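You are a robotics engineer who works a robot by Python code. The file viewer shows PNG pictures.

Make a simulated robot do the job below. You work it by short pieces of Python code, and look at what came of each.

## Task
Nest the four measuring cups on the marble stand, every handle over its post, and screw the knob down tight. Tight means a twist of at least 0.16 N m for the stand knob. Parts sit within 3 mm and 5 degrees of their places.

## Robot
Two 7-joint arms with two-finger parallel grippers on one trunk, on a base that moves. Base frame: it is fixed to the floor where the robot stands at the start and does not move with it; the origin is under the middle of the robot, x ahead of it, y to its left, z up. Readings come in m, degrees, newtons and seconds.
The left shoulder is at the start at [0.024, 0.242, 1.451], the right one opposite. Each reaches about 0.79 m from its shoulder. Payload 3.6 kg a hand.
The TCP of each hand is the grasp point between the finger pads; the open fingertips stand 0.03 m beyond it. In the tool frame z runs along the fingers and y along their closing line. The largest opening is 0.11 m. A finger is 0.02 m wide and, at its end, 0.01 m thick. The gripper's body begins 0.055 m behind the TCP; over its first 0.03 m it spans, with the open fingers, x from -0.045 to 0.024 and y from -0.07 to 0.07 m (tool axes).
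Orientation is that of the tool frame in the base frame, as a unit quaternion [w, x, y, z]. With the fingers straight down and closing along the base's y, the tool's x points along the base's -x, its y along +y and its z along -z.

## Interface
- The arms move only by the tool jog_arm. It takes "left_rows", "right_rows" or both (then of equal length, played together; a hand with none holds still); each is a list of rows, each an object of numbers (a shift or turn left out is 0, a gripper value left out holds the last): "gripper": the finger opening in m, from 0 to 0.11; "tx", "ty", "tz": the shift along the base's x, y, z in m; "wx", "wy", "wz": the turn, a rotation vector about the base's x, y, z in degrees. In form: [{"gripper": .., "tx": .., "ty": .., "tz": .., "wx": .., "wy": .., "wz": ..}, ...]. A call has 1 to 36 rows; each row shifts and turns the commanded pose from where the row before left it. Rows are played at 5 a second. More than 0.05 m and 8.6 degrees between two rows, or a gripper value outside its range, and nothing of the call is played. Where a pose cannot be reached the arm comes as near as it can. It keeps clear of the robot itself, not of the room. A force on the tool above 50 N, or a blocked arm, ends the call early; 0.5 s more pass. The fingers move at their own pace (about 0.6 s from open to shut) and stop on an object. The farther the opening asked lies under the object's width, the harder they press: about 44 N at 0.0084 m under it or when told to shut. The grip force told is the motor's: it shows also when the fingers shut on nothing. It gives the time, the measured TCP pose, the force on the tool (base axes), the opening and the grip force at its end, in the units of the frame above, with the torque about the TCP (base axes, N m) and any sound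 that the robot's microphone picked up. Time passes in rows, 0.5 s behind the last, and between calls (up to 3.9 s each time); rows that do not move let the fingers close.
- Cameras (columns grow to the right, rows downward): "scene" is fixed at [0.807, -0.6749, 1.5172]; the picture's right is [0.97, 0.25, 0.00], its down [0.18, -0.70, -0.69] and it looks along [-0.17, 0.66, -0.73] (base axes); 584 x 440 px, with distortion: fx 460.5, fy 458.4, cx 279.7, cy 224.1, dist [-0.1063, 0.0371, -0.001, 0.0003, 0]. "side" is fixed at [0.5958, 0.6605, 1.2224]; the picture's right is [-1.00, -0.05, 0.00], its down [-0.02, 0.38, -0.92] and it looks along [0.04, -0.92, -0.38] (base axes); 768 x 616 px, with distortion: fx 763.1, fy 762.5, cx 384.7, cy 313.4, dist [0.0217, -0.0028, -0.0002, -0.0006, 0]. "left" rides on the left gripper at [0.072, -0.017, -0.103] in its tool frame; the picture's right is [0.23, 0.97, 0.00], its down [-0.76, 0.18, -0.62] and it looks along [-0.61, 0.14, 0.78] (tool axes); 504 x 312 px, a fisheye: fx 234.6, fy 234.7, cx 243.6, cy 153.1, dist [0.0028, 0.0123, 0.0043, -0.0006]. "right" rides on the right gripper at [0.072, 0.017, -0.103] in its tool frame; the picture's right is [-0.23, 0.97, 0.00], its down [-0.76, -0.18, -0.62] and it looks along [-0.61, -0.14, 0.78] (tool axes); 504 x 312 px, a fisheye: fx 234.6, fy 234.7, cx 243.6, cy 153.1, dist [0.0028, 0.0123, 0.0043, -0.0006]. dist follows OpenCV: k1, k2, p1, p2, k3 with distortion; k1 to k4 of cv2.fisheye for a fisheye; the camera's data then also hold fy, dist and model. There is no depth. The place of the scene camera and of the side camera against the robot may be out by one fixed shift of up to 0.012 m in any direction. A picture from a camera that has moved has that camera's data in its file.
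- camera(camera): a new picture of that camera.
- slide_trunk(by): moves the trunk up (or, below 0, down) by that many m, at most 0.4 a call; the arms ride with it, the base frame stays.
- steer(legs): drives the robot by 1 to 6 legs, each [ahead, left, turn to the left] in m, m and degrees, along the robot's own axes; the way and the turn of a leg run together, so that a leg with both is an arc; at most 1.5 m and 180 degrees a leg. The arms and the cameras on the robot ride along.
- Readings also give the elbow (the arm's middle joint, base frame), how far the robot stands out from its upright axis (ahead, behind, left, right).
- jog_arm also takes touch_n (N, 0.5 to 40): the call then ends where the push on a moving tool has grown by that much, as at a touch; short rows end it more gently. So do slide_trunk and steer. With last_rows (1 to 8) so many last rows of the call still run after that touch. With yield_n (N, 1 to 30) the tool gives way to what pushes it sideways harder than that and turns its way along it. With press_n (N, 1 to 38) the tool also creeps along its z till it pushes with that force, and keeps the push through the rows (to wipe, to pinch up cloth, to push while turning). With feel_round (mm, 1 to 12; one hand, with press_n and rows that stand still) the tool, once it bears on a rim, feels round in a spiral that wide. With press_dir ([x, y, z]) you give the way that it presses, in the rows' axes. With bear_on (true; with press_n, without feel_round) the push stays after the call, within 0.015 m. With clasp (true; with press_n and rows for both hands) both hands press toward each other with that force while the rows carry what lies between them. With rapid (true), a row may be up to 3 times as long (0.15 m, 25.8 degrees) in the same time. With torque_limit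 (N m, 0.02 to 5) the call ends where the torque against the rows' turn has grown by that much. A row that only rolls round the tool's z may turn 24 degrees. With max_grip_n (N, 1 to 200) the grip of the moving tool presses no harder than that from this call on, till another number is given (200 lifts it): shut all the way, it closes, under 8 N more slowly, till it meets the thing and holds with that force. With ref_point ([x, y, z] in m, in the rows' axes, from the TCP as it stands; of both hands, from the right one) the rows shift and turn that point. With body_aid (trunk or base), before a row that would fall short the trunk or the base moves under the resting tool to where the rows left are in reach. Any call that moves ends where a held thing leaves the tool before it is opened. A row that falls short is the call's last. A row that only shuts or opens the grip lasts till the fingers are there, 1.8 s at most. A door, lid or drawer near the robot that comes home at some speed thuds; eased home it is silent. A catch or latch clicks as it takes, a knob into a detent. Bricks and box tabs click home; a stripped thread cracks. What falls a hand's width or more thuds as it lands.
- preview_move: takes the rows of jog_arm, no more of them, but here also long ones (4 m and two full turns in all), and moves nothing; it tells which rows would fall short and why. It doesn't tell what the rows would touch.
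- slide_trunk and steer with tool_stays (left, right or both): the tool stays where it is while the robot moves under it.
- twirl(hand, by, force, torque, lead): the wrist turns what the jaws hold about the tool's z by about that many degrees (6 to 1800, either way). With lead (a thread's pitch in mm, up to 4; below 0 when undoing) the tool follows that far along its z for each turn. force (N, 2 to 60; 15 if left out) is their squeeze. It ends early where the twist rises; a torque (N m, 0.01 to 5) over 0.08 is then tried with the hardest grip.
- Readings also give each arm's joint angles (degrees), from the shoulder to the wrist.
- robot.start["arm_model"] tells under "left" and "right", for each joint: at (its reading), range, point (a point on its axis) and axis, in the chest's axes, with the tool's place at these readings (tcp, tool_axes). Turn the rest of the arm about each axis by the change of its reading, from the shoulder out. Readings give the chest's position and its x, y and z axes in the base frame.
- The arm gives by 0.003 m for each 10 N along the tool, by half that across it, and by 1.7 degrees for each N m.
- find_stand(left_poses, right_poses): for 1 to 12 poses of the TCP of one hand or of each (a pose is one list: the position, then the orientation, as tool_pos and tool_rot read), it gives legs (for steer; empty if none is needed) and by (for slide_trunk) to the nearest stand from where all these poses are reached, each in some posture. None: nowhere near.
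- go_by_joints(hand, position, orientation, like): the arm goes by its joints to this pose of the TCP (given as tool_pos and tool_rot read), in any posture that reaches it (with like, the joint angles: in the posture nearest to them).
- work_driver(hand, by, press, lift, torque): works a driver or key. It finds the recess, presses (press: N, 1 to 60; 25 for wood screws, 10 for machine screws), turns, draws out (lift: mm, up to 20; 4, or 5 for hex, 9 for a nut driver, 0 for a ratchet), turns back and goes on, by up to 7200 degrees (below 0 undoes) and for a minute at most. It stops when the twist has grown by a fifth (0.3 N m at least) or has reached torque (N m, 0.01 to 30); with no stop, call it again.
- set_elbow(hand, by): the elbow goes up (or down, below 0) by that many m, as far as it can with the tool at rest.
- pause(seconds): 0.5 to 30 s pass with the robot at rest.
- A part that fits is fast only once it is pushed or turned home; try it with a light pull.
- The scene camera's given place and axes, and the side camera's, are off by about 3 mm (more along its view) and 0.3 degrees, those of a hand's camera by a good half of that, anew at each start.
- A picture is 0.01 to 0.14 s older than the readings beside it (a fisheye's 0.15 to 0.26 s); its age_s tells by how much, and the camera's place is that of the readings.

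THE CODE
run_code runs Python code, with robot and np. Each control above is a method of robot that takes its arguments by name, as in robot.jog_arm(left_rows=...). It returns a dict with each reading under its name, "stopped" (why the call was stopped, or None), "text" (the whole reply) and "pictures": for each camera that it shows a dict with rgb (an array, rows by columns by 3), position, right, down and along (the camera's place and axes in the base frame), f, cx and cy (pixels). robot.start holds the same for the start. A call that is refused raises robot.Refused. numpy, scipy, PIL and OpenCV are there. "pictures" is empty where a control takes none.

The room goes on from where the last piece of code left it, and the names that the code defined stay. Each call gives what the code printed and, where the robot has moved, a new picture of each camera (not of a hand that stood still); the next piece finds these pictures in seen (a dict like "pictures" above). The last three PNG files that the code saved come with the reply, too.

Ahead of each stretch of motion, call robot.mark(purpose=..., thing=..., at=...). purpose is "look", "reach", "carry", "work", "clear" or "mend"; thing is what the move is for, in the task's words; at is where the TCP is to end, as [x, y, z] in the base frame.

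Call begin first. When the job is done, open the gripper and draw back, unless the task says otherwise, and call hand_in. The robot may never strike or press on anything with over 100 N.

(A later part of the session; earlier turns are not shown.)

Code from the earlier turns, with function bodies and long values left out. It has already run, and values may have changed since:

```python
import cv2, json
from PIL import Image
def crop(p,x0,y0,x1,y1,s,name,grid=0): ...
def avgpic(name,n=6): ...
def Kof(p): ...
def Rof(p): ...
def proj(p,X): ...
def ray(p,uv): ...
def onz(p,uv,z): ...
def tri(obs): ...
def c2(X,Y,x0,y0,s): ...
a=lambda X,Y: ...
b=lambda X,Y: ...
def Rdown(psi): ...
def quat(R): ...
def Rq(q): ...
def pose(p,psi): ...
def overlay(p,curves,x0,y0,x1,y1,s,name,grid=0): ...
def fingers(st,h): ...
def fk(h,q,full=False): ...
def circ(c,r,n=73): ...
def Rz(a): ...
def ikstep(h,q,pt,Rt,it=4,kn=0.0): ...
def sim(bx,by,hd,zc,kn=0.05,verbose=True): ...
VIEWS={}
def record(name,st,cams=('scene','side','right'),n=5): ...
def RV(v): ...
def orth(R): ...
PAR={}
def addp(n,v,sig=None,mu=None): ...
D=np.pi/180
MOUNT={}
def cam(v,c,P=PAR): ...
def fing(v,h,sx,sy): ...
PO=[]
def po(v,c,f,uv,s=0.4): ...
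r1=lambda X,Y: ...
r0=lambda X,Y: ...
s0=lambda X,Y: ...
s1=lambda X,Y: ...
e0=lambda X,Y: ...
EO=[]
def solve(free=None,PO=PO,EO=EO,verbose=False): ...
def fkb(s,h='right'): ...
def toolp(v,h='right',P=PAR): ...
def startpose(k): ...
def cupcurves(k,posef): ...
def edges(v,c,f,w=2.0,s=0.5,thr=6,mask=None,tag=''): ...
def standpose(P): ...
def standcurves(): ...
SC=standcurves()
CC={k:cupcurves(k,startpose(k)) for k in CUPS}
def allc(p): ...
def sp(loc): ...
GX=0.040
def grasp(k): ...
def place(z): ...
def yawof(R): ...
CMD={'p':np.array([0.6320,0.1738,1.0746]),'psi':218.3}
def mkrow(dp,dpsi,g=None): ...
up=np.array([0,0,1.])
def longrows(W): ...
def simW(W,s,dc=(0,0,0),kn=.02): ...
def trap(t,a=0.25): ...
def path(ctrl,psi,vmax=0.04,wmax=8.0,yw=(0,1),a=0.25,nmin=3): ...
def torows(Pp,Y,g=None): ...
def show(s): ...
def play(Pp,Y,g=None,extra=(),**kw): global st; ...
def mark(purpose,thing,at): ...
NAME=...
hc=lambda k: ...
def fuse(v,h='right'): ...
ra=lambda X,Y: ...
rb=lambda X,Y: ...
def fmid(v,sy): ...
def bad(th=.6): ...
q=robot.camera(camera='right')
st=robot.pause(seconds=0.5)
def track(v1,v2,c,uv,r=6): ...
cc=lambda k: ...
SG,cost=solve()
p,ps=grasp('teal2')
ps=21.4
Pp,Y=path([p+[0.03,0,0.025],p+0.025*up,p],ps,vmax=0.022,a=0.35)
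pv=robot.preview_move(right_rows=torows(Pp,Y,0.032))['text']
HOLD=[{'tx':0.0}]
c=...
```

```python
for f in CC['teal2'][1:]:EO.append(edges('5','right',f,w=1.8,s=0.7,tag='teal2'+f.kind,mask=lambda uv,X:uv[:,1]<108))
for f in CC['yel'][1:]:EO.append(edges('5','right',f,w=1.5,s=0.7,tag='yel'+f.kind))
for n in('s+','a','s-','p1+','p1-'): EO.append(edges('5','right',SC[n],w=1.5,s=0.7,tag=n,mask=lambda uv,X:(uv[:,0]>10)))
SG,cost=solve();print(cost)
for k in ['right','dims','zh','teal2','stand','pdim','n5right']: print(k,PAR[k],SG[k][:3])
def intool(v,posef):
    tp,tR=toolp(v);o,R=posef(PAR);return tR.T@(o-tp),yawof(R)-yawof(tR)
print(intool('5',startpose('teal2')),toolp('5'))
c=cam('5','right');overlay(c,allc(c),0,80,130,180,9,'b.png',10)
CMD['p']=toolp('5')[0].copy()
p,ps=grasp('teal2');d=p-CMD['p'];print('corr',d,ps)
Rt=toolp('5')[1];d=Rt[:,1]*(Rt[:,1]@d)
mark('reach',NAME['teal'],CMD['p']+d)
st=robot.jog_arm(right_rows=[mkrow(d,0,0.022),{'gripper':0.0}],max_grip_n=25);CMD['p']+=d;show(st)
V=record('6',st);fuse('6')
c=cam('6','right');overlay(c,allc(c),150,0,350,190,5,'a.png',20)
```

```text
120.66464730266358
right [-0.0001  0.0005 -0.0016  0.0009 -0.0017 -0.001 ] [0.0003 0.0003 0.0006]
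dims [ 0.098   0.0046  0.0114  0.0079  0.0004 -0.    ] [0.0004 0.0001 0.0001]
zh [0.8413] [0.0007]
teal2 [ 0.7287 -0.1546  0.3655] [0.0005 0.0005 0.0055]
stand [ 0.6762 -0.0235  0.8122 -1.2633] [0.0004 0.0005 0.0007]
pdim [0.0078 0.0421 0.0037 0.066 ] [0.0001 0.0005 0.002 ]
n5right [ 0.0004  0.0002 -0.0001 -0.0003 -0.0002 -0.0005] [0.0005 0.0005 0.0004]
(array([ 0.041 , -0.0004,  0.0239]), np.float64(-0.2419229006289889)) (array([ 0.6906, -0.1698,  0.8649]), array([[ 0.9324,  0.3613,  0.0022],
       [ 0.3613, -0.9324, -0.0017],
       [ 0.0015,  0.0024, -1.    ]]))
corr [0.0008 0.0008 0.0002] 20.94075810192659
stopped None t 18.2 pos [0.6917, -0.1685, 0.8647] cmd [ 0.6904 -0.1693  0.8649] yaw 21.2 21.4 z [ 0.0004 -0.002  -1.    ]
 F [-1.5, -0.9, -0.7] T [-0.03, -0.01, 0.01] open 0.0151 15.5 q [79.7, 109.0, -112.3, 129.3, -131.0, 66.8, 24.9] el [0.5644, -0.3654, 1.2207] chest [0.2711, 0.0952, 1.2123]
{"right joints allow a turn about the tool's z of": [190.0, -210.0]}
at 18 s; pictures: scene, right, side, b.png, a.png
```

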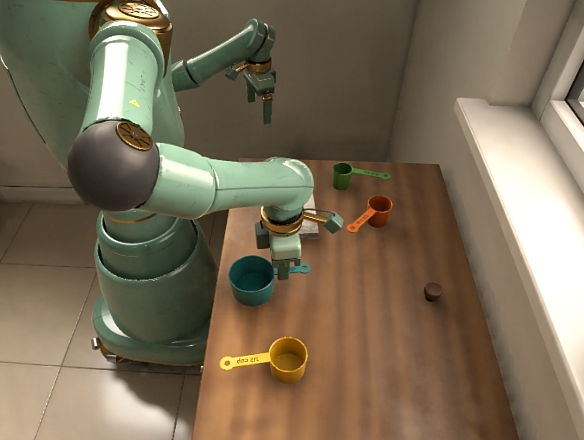

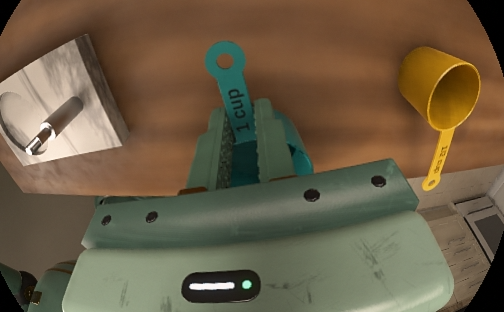

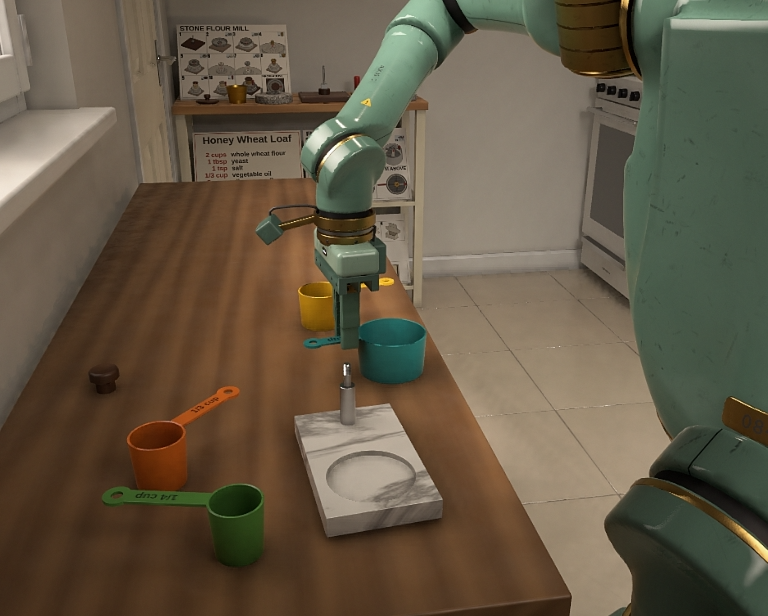

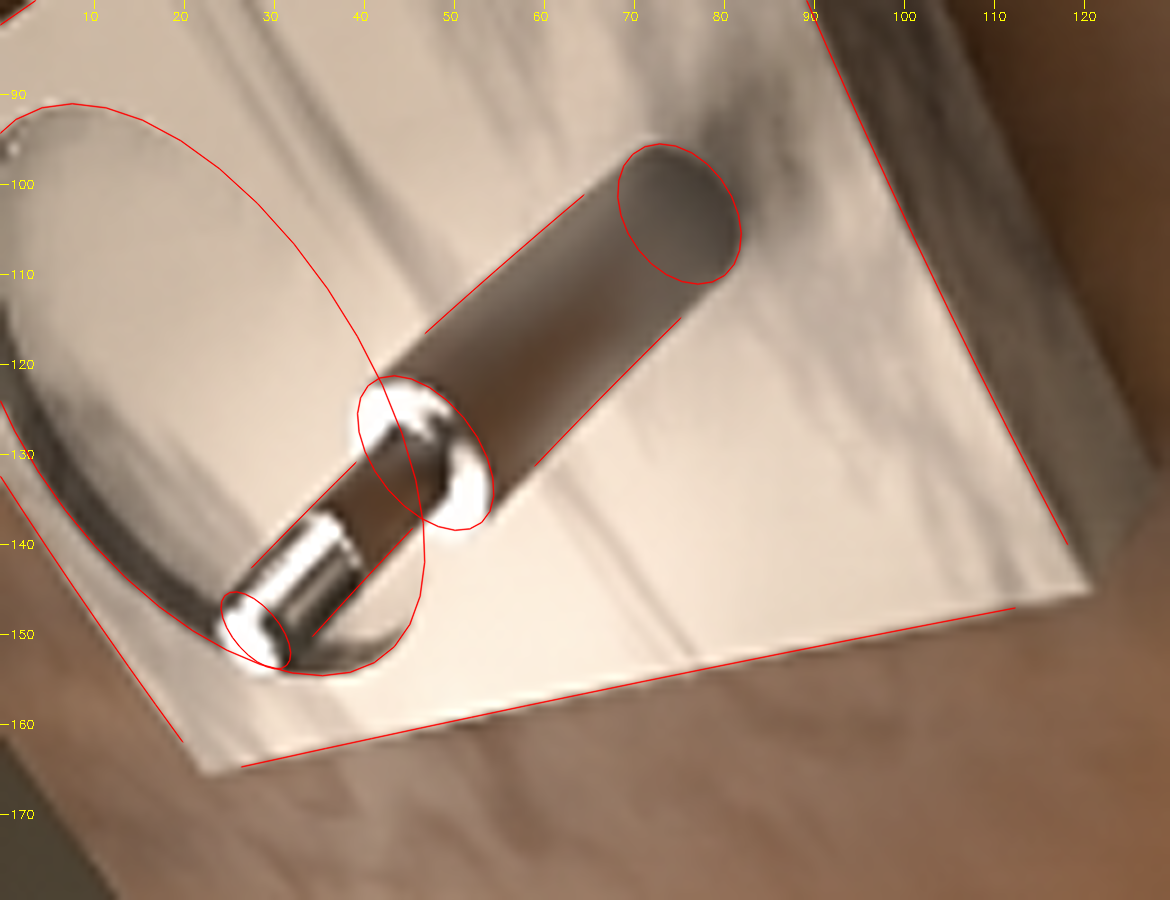

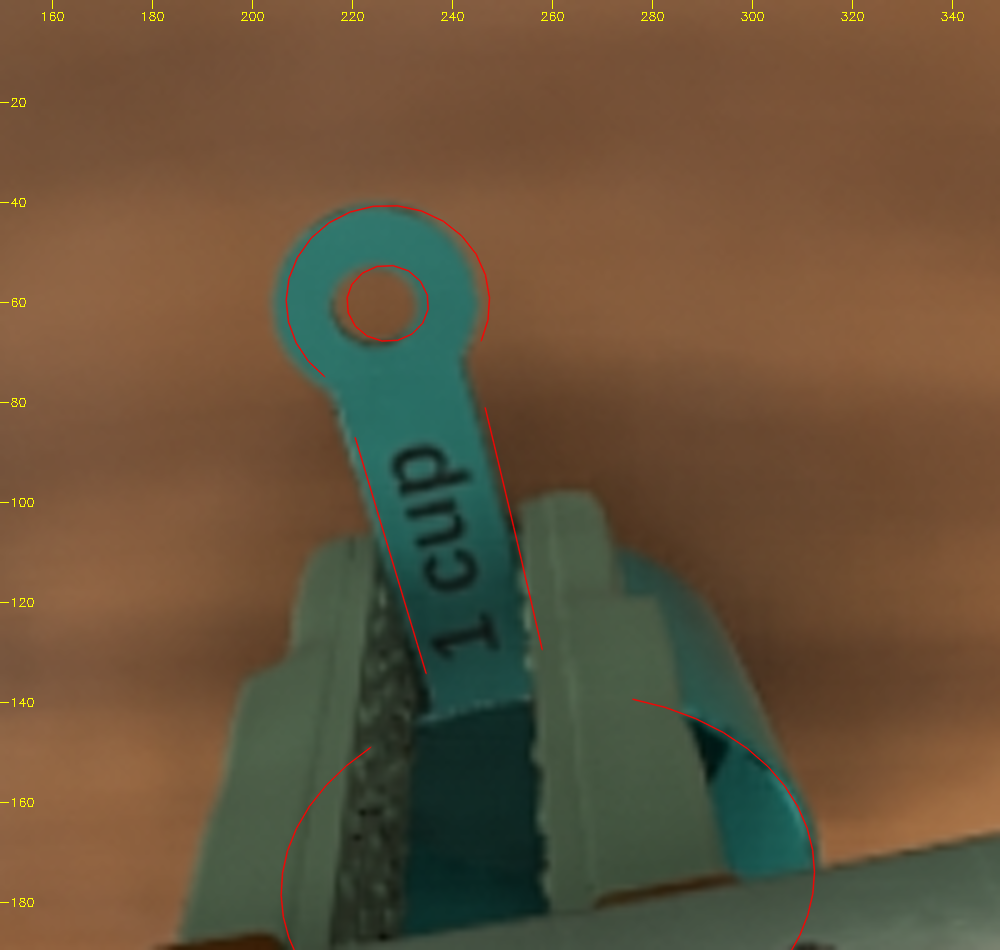

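```python
RAD={'teal2':.043,'yel':.031,'or':.026,'gr':.023}
def cuppts(k):
    t=np.linspace(0,2*np.pi,24,endpoint=False);r=RAD[k];X=[]
    for z in(0,-.016,-.033,-.05):X.append(np.c_[-.098+r*np.cos(t),r*np.sin(t),z+0*t])
    for rr in(0,r/3,2*r/3):X.append(np.c_[-.098+rr*np.cos(t),rr*np.sin(t),-.05+0*t])
    X.append(np.array([[x,y,-.003] for x in np.linspace(-.06,.012,12) for y in(-.01,0,.01)]))
    X.append(np.array([[x,y,-.006] for x in(-.05,-.04,-.03) for y in(-.018,-.008,.008,.018)]))
    return np.vstack(X)
def obstacles(left,ztop=None):
    o,R=standpose(PAR);O={'post':(o[:2],.008,.879)}
    for k in left:
        q,Rk=startpose(k)(PAR);O[k]=((q+Rk@[-.098,0,0])[:2],RAD[k],.842)
        for i,x in enumerate((0,-.02,-.04,-.06)):O[k+'h%d'%i]=((q+Rk@[x,0,0])[:2],.012,.842)
    return O
def clearance(Pp,Y,k,O):
    X0=cuppts(k)+[GX,0,-.024];out={}
    for n,(c,r,z) in O.items():
        m=9
        for i in range(len(Y)-1):
            for u in(0.25,.5,.75,1):
                X=X0@Rz(Y[i]+(Y[i+1]-Y[i])*u).T+Pp[i]+(Pp[i+1]-Pp[i])*u
                a=np.linalg.norm(X[:,:2]-c,axis=1)-r;b=X[:,2]-z
                m=min(m,np.where((a>0)&(b>0),np.hypot(a,b),np.maximum(a,b)).min())
        out[n]=round(float(m),3)
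    return out
tg,ps=place(0.911);p0=CMD['p']
Pp,Y=path([p0+[0,0,.06],[.73,-.12,.975],[.71,0.015,.97],tg+.04*up,tg],ps,vmax=0.028,yw=(.1,.85));print(len(Y))
cl=clearance(Pp,Y,'teal2',obstacles(['yel','or','gr']));print(cl);print(clearance(Pp[:-3],Y[:-3],'teal2',obstacles([])))
pv=robot.preview_move(right_rows=torows(Pp,Y))['text'];print(pv)
if pv.startswith('every') and min(cl.values())>0.004:
    mark('carry',NAME['teal'],place(0.881)[0]);play(Pp,Y,extra=HOLD)
    V=record('7',st);fuse('7')
    addp('h7',[0.0405,0,0.0239,0,0,0],[.001,.0005,.001,.01,.02,.01])
    def held(v,n):
        def f(P):
            tp,tR=toolp(v,'right',P);h=P[n];return tp+tR@h[:3],tR@RV(h[3:])@np.diag([1,-1,-1.])
        return f
    HC=cupcurves('teal',held('7','h7'))
    c=cam('7','right');overlay(c,[f(PAR,c) for f in HC]+[(f(PAR,c),(0,255,0)) for f in SC.values()],170,10,300,140,8,'a.png',10)
    c=cam('7','side');overlay(c,[f(PAR,c) for f in HC]+[(f(PAR,c),(0,255,0)) for f in SC.values()],290,320,450,520,6,'b.png',10)
```

```text
20
{'post': 0.005, 'yel': 0.101, 'yelh0': 0.126, 'yelh1': 0.121, 'yelh2': 0.117, 'yelh3': 0.116, 'or': 0.12, 'orh0': 0.092, 'orh1': 0.099, 'orh2': 0.106, 'orh3': 0.115, 'gr': 0.066, 'grh0': 0.158, 'grh1': 0.141, 'grh2': 0.125, 'grh3': 0.108}
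{'post': 0.012}
every row is in reach
stopped None t 22.4 pos [0.6655, 0.0171, 0.9119] cmd [0.6641 0.0146 0.911 ] yaw -72.43 -72.38 z [-0.0012 -0.0016 -1.    ]
 F [-0.5, 0.0, -0.4] T [-0.02, 0.0, -0.03] open 0.0148 25.4 q [82.4, 77.6, -100.0, 137.7, -137.6, 90.9, 146.6] el [0.6881, -0.2618, 1.1795] chest [0.2709, 0.0974, 1.2124]
{"right joints allow a turn about the tool's z of": [30.0, -330.0]}
at 22 s; pictures: scene, right, side, a.png, b.png
```

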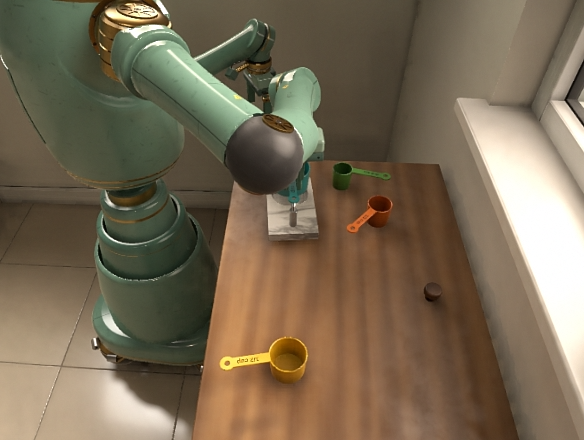

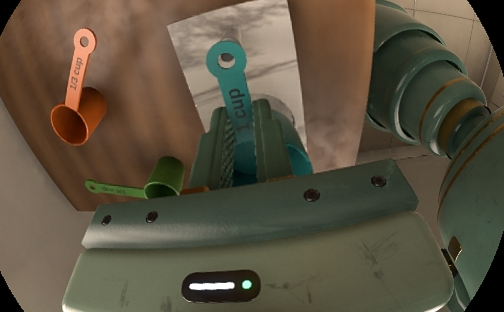

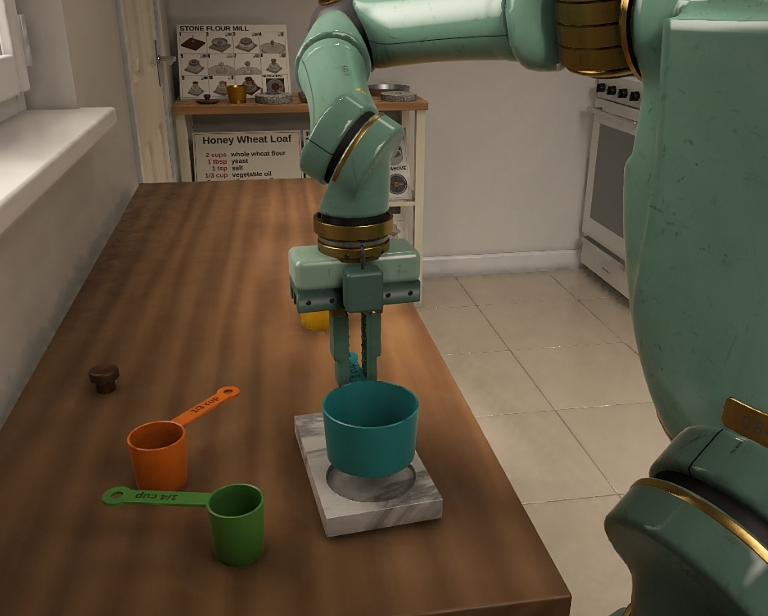

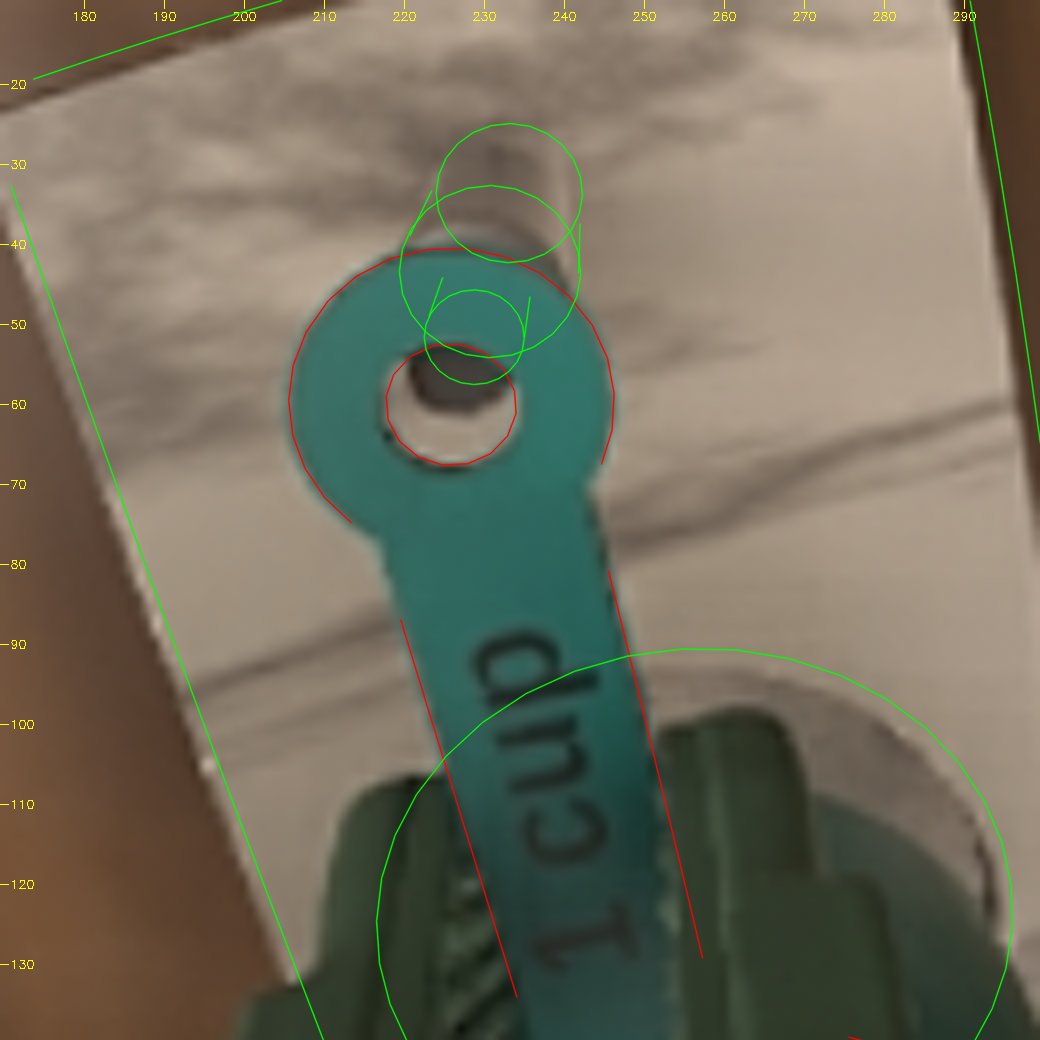

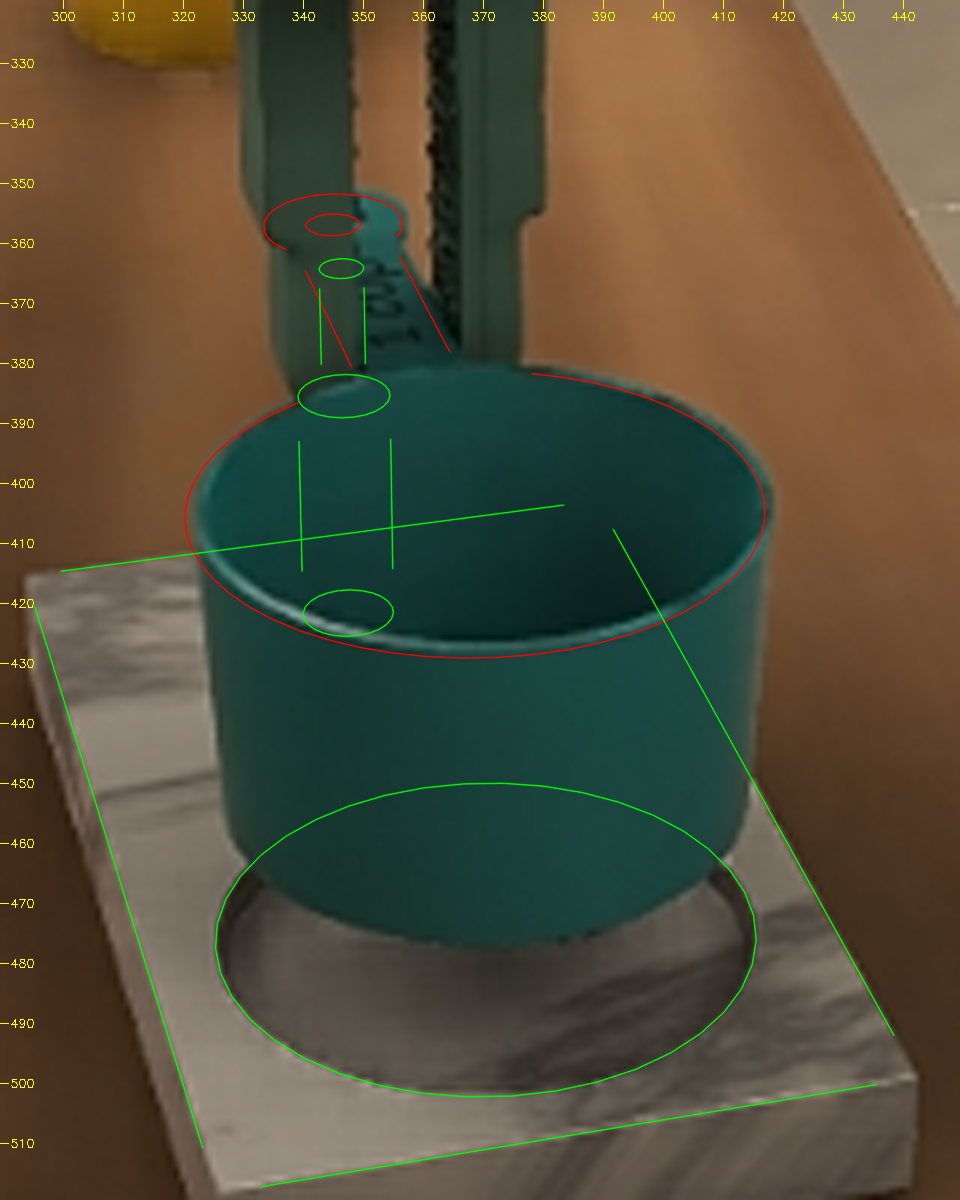

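```python
def fuse(v,h='right',prior=None):
    V=VIEWS[v];s=V['st'];Rt=Rq(s[h+'_tool_rot'])
    pc=V[h]['position']-Rt@MOUNT[h][0];pf,Rf=fkb(s,h)
    p=(np.array(s[h+'_tool_pos'])*1.0+pc*0.4+pf*0.5)/1.9
    if prior is not None:p=0.35*p+0.65*prior
    V['T'+h]=(p,orth(Rt+Rof(V[h]).T@MOUNT[h][1]+0.7*Rf))
    addp('n'+v+h,np.zeros(6),[.001,.001,.0006]+[.11*D]*3)
fuse('7',prior=CMD['p'])
def free_mask(uv,X):
    u,v=uv.T
    return ~(((u>192)&(u<325)&(v>88))|((u>198)&(u<255)&(v>34))|(v>200-(u-100)*0.16))
def hovfit(v,k,hn,others=(),w0=2.5,side=True):
    HC=cupcurves(k,held(v,hn))
    for w in(w0,1.2):
        E=[]
        for n in('s+','s-','a'):E.append(edges(v,'right',SC[n],w=w,s=.5,tag=n,mask=lambda uv,X:free_mask(uv,X)&(uv[:,1]<100)))
        for o in others:
            for f in CC[o][1:]:E.append(edges(v,'right',f,w=w,s=.7,tag=o+f.kind,mask=free_mask))
        for f in HC[1:]:E.append(edges(v,'right',f,w=min(w,1.8),s=.5,tag='held'+f.kind,mask=lambda uv,X:uv[:,1]<97))
        SG,cost=solve(['n'+v+'right',hn],PO=[],EO=E)
    return HC,E,cost
HC,E,cost=hovfit('7','teal','h7',['or']);print(cost,PAR['h7'],toolp('7'),CMD)
def report(v,hn):
    o,R=held(v,hn)(PAR);so,sR=standpose(PAR)
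    print('hole-post (stand axes)',sR.T@(o-so),'bowl-recess',sR.T@(o+R@[-.098,0,0]-so)+[.098,0,0])
report('7','h7')
def views(v,HC):
    c=cam(v,'right');overlay(c,[f(PAR,c) for f in HC]+[(f(PAR,c),(0,255,0)) for f in SC.values()],195,20,260,85,14,'a.png',10)
    c=cam(v,'side');overlay(c,[f(PAR,c) for f in HC]+[(f(PAR,c),(0,255,0)) for f in SC.values()],290,320,450,520,5,'b.png',10)
    c=cam(v,'scene');a_=overlay(c,[f(PAR,c) for f in HC]+[(f(PAR,c),(0,255,0)) for f in SC.values()],270,165,320,230,12,'c.png',10)
    Image.fromarray(np.hstack([a_,crop(c,270,165,320,230,12,'c.png')])).save('c.png')
views('7',HC)
```

```text
18.487681580990923 [ 0.0407  0.0001  0.0233  0.0013 -0.0023 -0.0047] (array([0.6638, 0.015 , 0.912 ]), array([[ 0.3012, -0.9536, -0.0002],
       [-0.9536, -0.3012, -0.0001],
       [ 0.0001,  0.0002, -1.    ]])) {'p': array([0.6641, 0.0146, 0.911 ]), 'psi': -72.38351005954053}
hole-post (stand axes) [ 0.0002 -0.0003  0.0765] bowl-recess [ 0.0002 -0.0006  0.0767]
at 22 s; pictures: a.png, b.png, c.png
```

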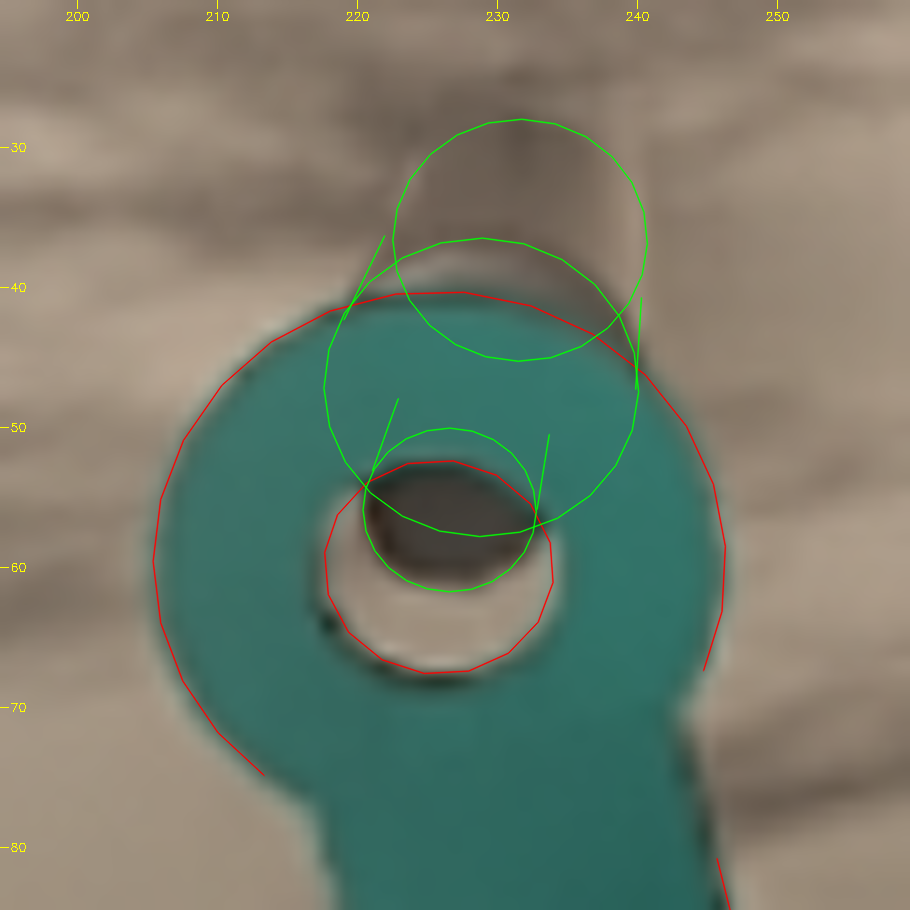

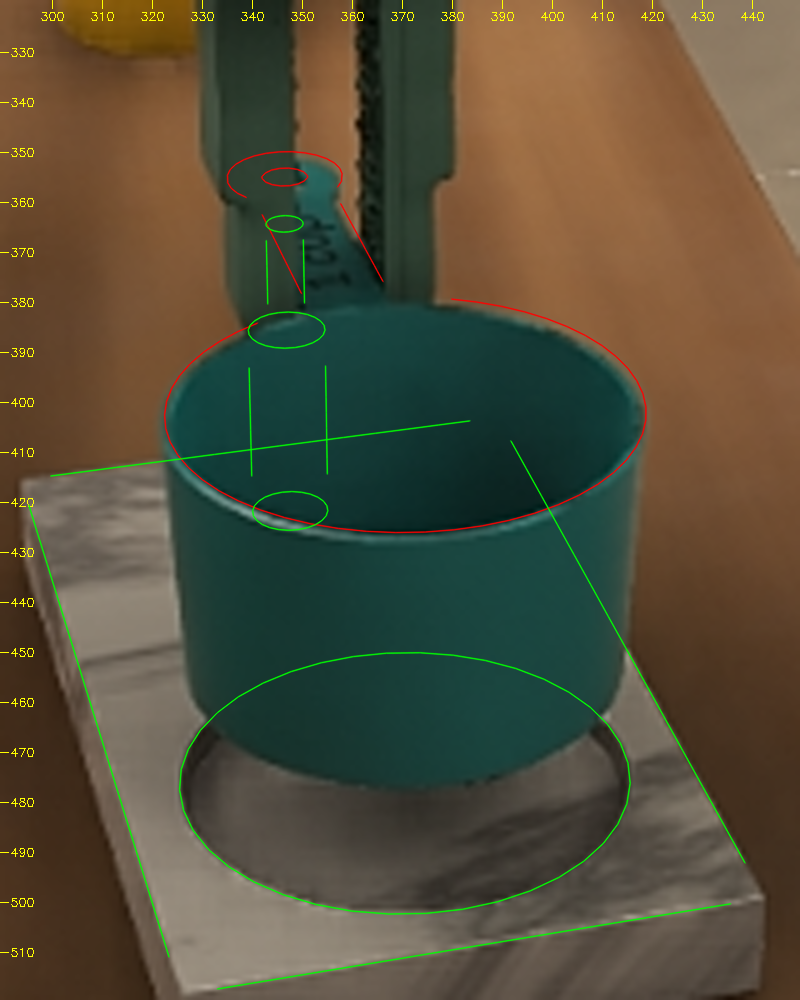

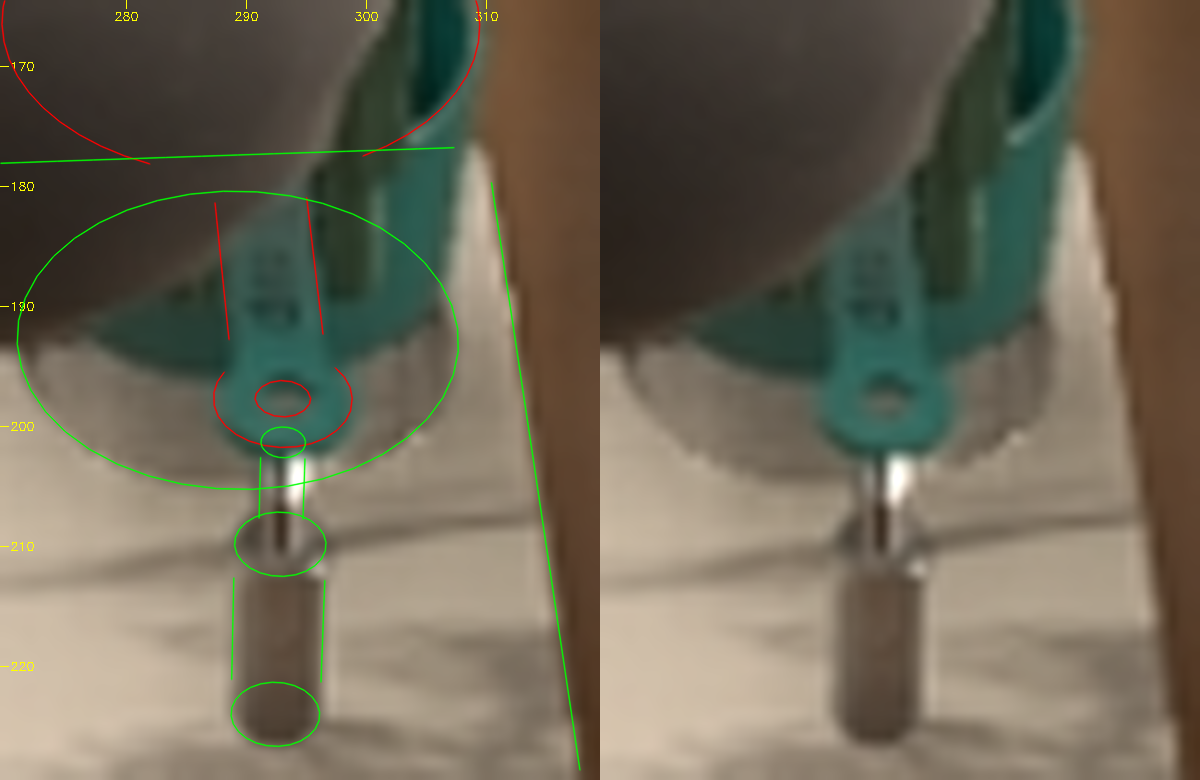

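```python
CMD['p']=toolp('7')[0].copy();CMD['p'][2]=0.9114
def lower(d,steps,touch=3.0):
    global st
    steps=np.array(steps,float);steps*=-d[2]/steps.sum()
    rows=[mkrow([d[0]*(i==0),d[1]*(i==0),-s],(d[3] if len(d)>3 and i==0 else 0)) for i,s in enumerate(steps)]
    st=robot.jog_arm(right_rows=rows,touch_n=touch);CMD['p']=CMD['p']+np.array(d[:3])
    if len(d)>3:CMD['psi']+=d[3]
    show(st)
mark('carry',NAME['teal'],CMD['p']+[0,0,-.031])
lower([0.0001,0,-0.031],[3,4,4,4.5,4.5,4,3.5,2.5,1.2])
V=record('8',st);fuse('8',prior=CMD['p']);addp('h8',PAR['h7'],[.001,.0005,.001,.01,.02,.01])
HC,E,cost=hovfit('8','teal','h8',['or']);print(cost,PAR['h8'],toolp('8')[0]);report('8','h8');views('8',HC)
```

```text
stopped stopped in row 9 (right hand): the force on the tool changed by as much as was asked; the commanded pose now lies on the row's line, as far along as the tool got t 24.8 pos [0.6656, 0.0161, 0.8823] cmd [0.6639 0.015  0.8804] yaw -72.59 -72.38 z [-0.0012 -0.0016 -1.    ]
 F [-0.9, 0.7, 0.5] T [-0.01, 0.02, -0.02] open 0.0148 25.6 q [78.0, 75.9, -101.4, 134.8, -140.4, 86.4, 148.9] el [0.6928, -0.2541, 1.1699] chest [0.2708, 0.0973, 1.2124]
{"right joints allow a turn about the tool's z of": [20.0, -330.0], 'stopped in row 9 (right hand)': "the force on the tool changed by as much as was asked; the commanded pose now lies on the row's line, as far along as the tool got"}
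20.39864788103781 [ 0.0408  0.0001  0.023   0.0031 -0.0076 -0.0041] [0.6647 0.0148 0.882 ]
hole-post (stand axes) [0.0008 0.0004 0.0469] bowl-recess [0.0008 0.0002 0.0475]
at 25 s; pictures: scene, right, side, a.png, b.png, c.png
```

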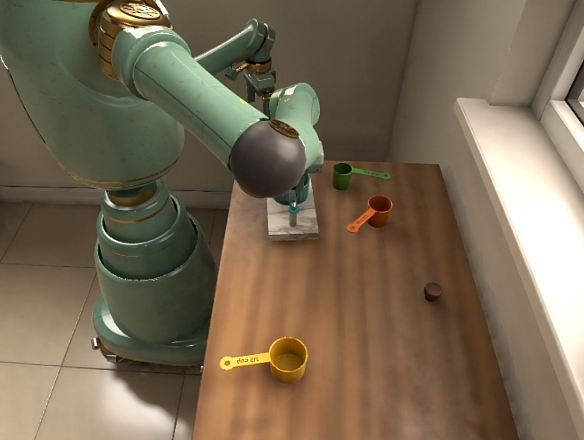

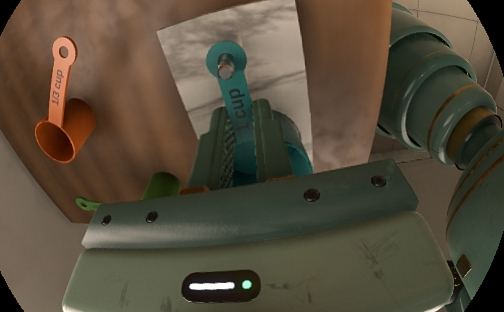

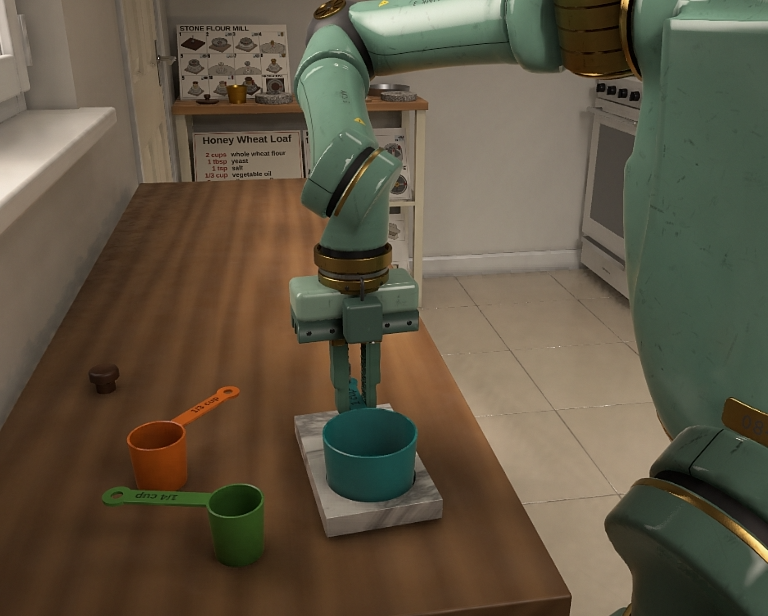

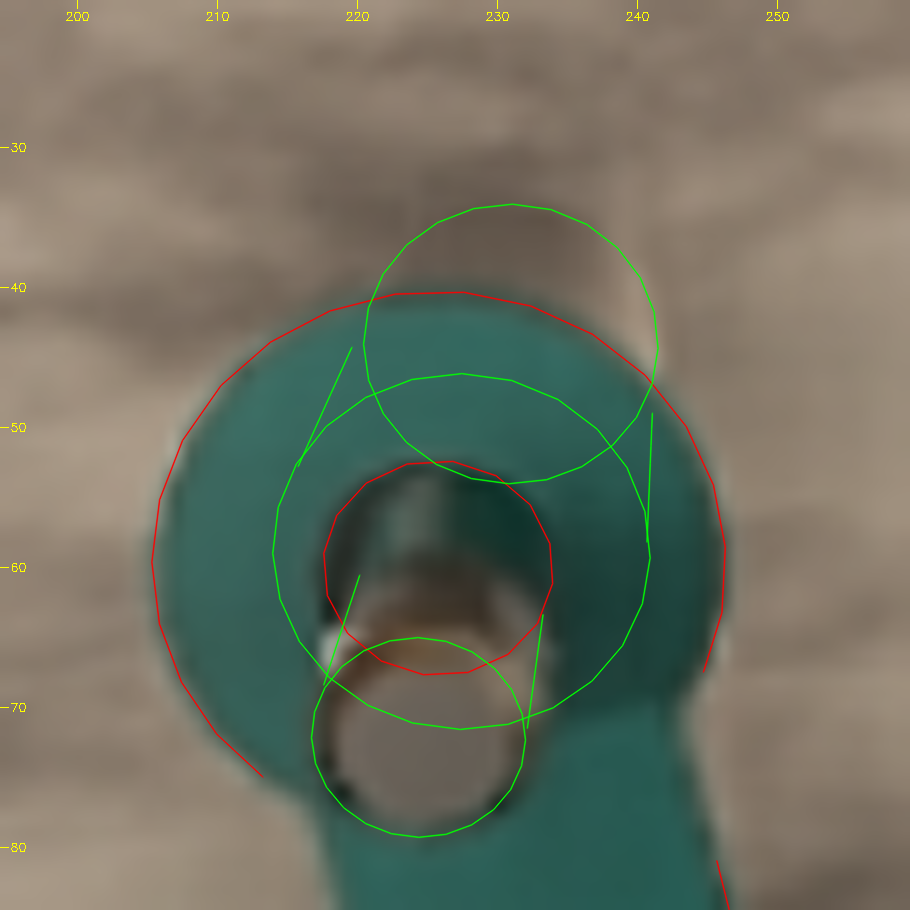

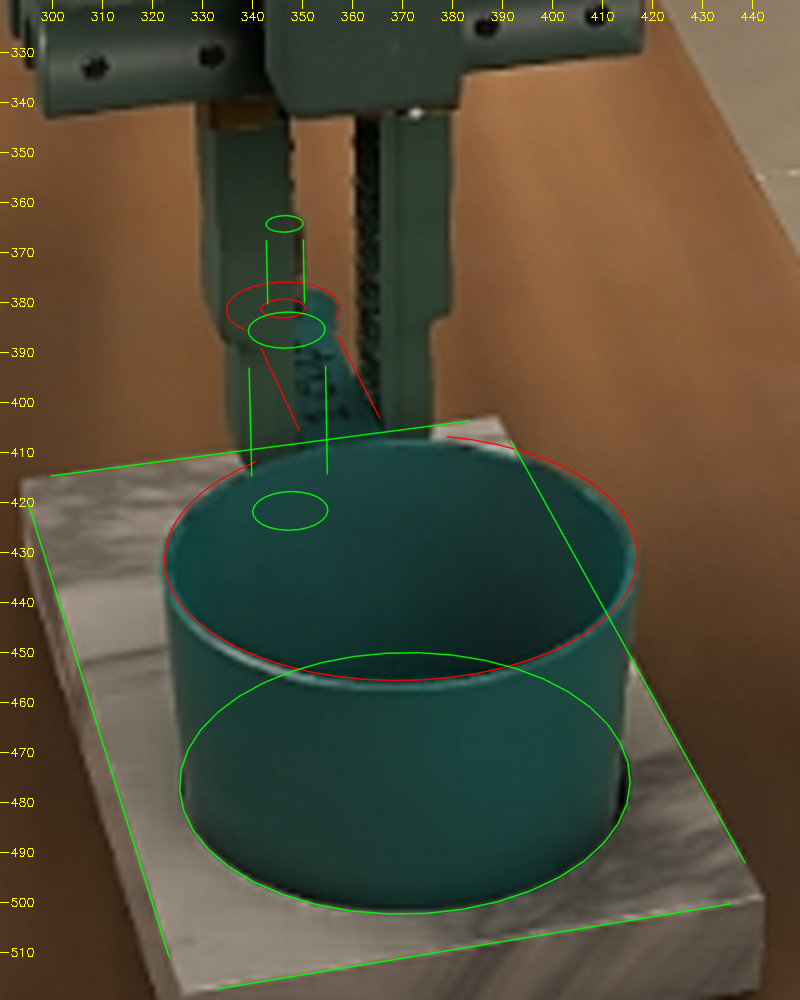

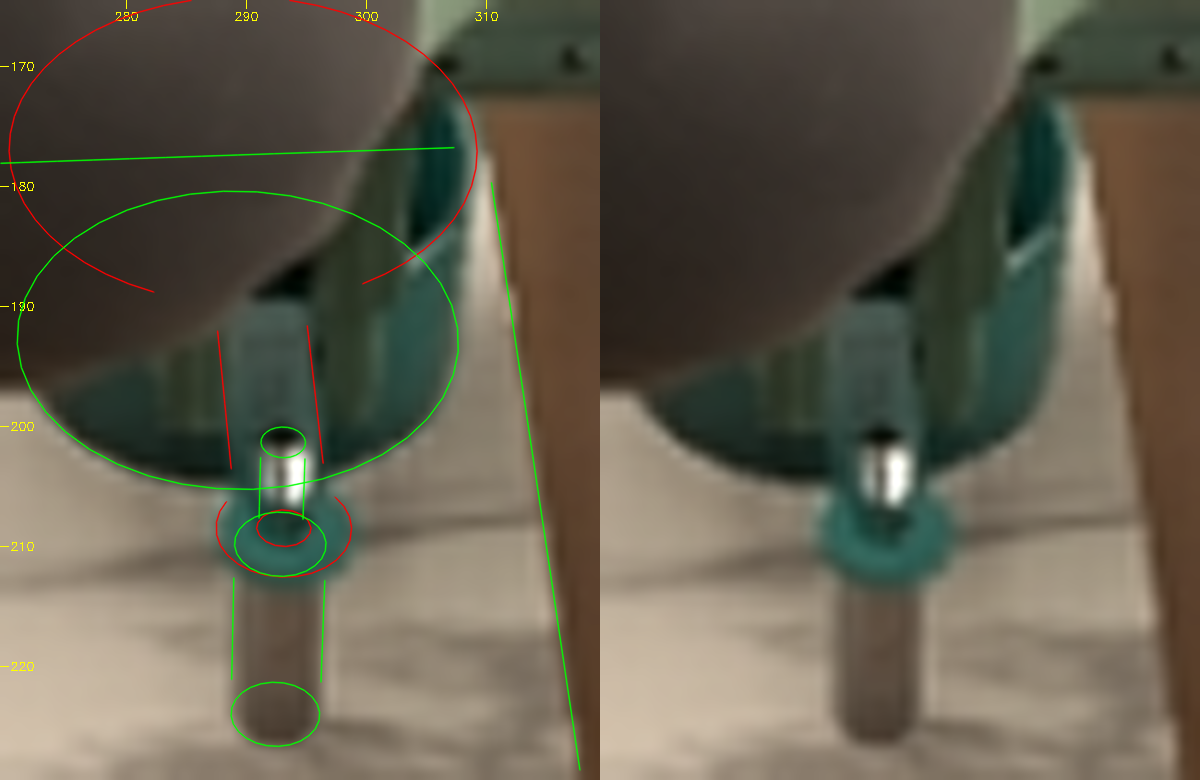

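```python
CMD['p']=np.array([0.6644,0.0149,0.8815])
def release_and_reach(kprev,k,mid,g=0.032,h=0.018):
    global st
    p,ps=grasp(k);tg=p+h*up;p0=CMD['p']
    Pp,Y=path([p0+.04*up]+mid+[tg+.05*up,tg],ps,vmax=0.04,yw=(.17,.9))
    pv=robot.preview_move(right_rows=torows(Pp,Y,g))['text'];print(len(Y),pv)
    F0=np.array([[x,y,-.03] for x in(-.01,0,.01) for y in(-.028,-.016,.016,.028)]);so=standpose(PAR)[0];m=9
    for i in range(len(Y)-1):
        for u in(.25,.5,.75,1):
            X=F0@Rz(Y[i]+(Y[i+1]-Y[i])*u).T+Pp[i]+(Pp[i+1]-Pp[i])*u
            m=min(m,np.maximum(np.linalg.norm(X[:,:2]-so[:2],axis=1)-.004,X[:,2]-.879).min())
    print('post clearance',m);print(Pp[:5]-p0,Y[:5])
    if not pv.startswith('every') or m<.012: return False
    mark('clear',NAME[kprev],p0)
    st=robot.jog_arm(right_rows=[{'gripper':g}]);show(st)
    mark('reach',NAME[k],p);play(Pp,Y,g,extra=HOLD);return True
p0=CMD['p']
if release_and_reach('teal2','yel',[p0+[0,0,.075],[.70,-.15,.95]]):
    V=record('9',st);fuse('9',prior=CMD['p'])
    c=cam('9','right');overlay(c,allc(c),150,0,350,190,5,'a.png',20)
```

```text
18 every row is in reach
post clearance 0.021889105888643658
[[ 0.      0.      0.    ]
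 [ 0.     -0.      0.0041]
 [ 0.     -0.0001  0.0165]
 [ 0.0003 -0.0016  0.037 ]
 [ 0.0035 -0.016   0.0605]] [-72.3835 -72.3835 -72.3835 -72.4091 -74.9862]
stopped None t 25.4 pos [0.6661, 0.0162, 0.8819] cmd [0.6644 0.0149 0.8815] yaw -72.59 -72.38 z [-0.0012 -0.0016 -1.    ]
 F [-1.1, 0.4, -0.5] T [-0.04, -0.01, 0.01] open 0.0321 0.0 q [78.0, 75.9, -101.4, 134.7, -140.4, 86.3, 148.8] el [0.6961, -0.2546, 1.1682] chest [0.2709, 0.0973, 1.2124]
{'left_mean force': [-0.2, 0.28, -0.11], 'right_mean force': [-0.43, 0.52, -0.24], "right joints allow a turn about the tool's z of": [20.0, -330.0]}
stopped None t 29.3 pos [0.6896, -0.353, 0.8844] cmd [ 0.6889 -0.3543  0.8834] yaw -155.18 -155.34 z [ 0.0011  0.0043 -1.    ]
 F [0.5, 0.6, 1.0] T [-0.02, -0.01, 0.03] open 0.0321 0.0 q [94.6, 133.4, -114.9, 109.5, -118.8, 75.5, 149.7] el [0.4348, -0.395, 1.2058] chest [0.2708, 0.095, 1.2097]
{"right joints allow a turn about the tool's z of": [50.0, -330.0]}
at 29 s; pictures: scene, right, side, a.png
```

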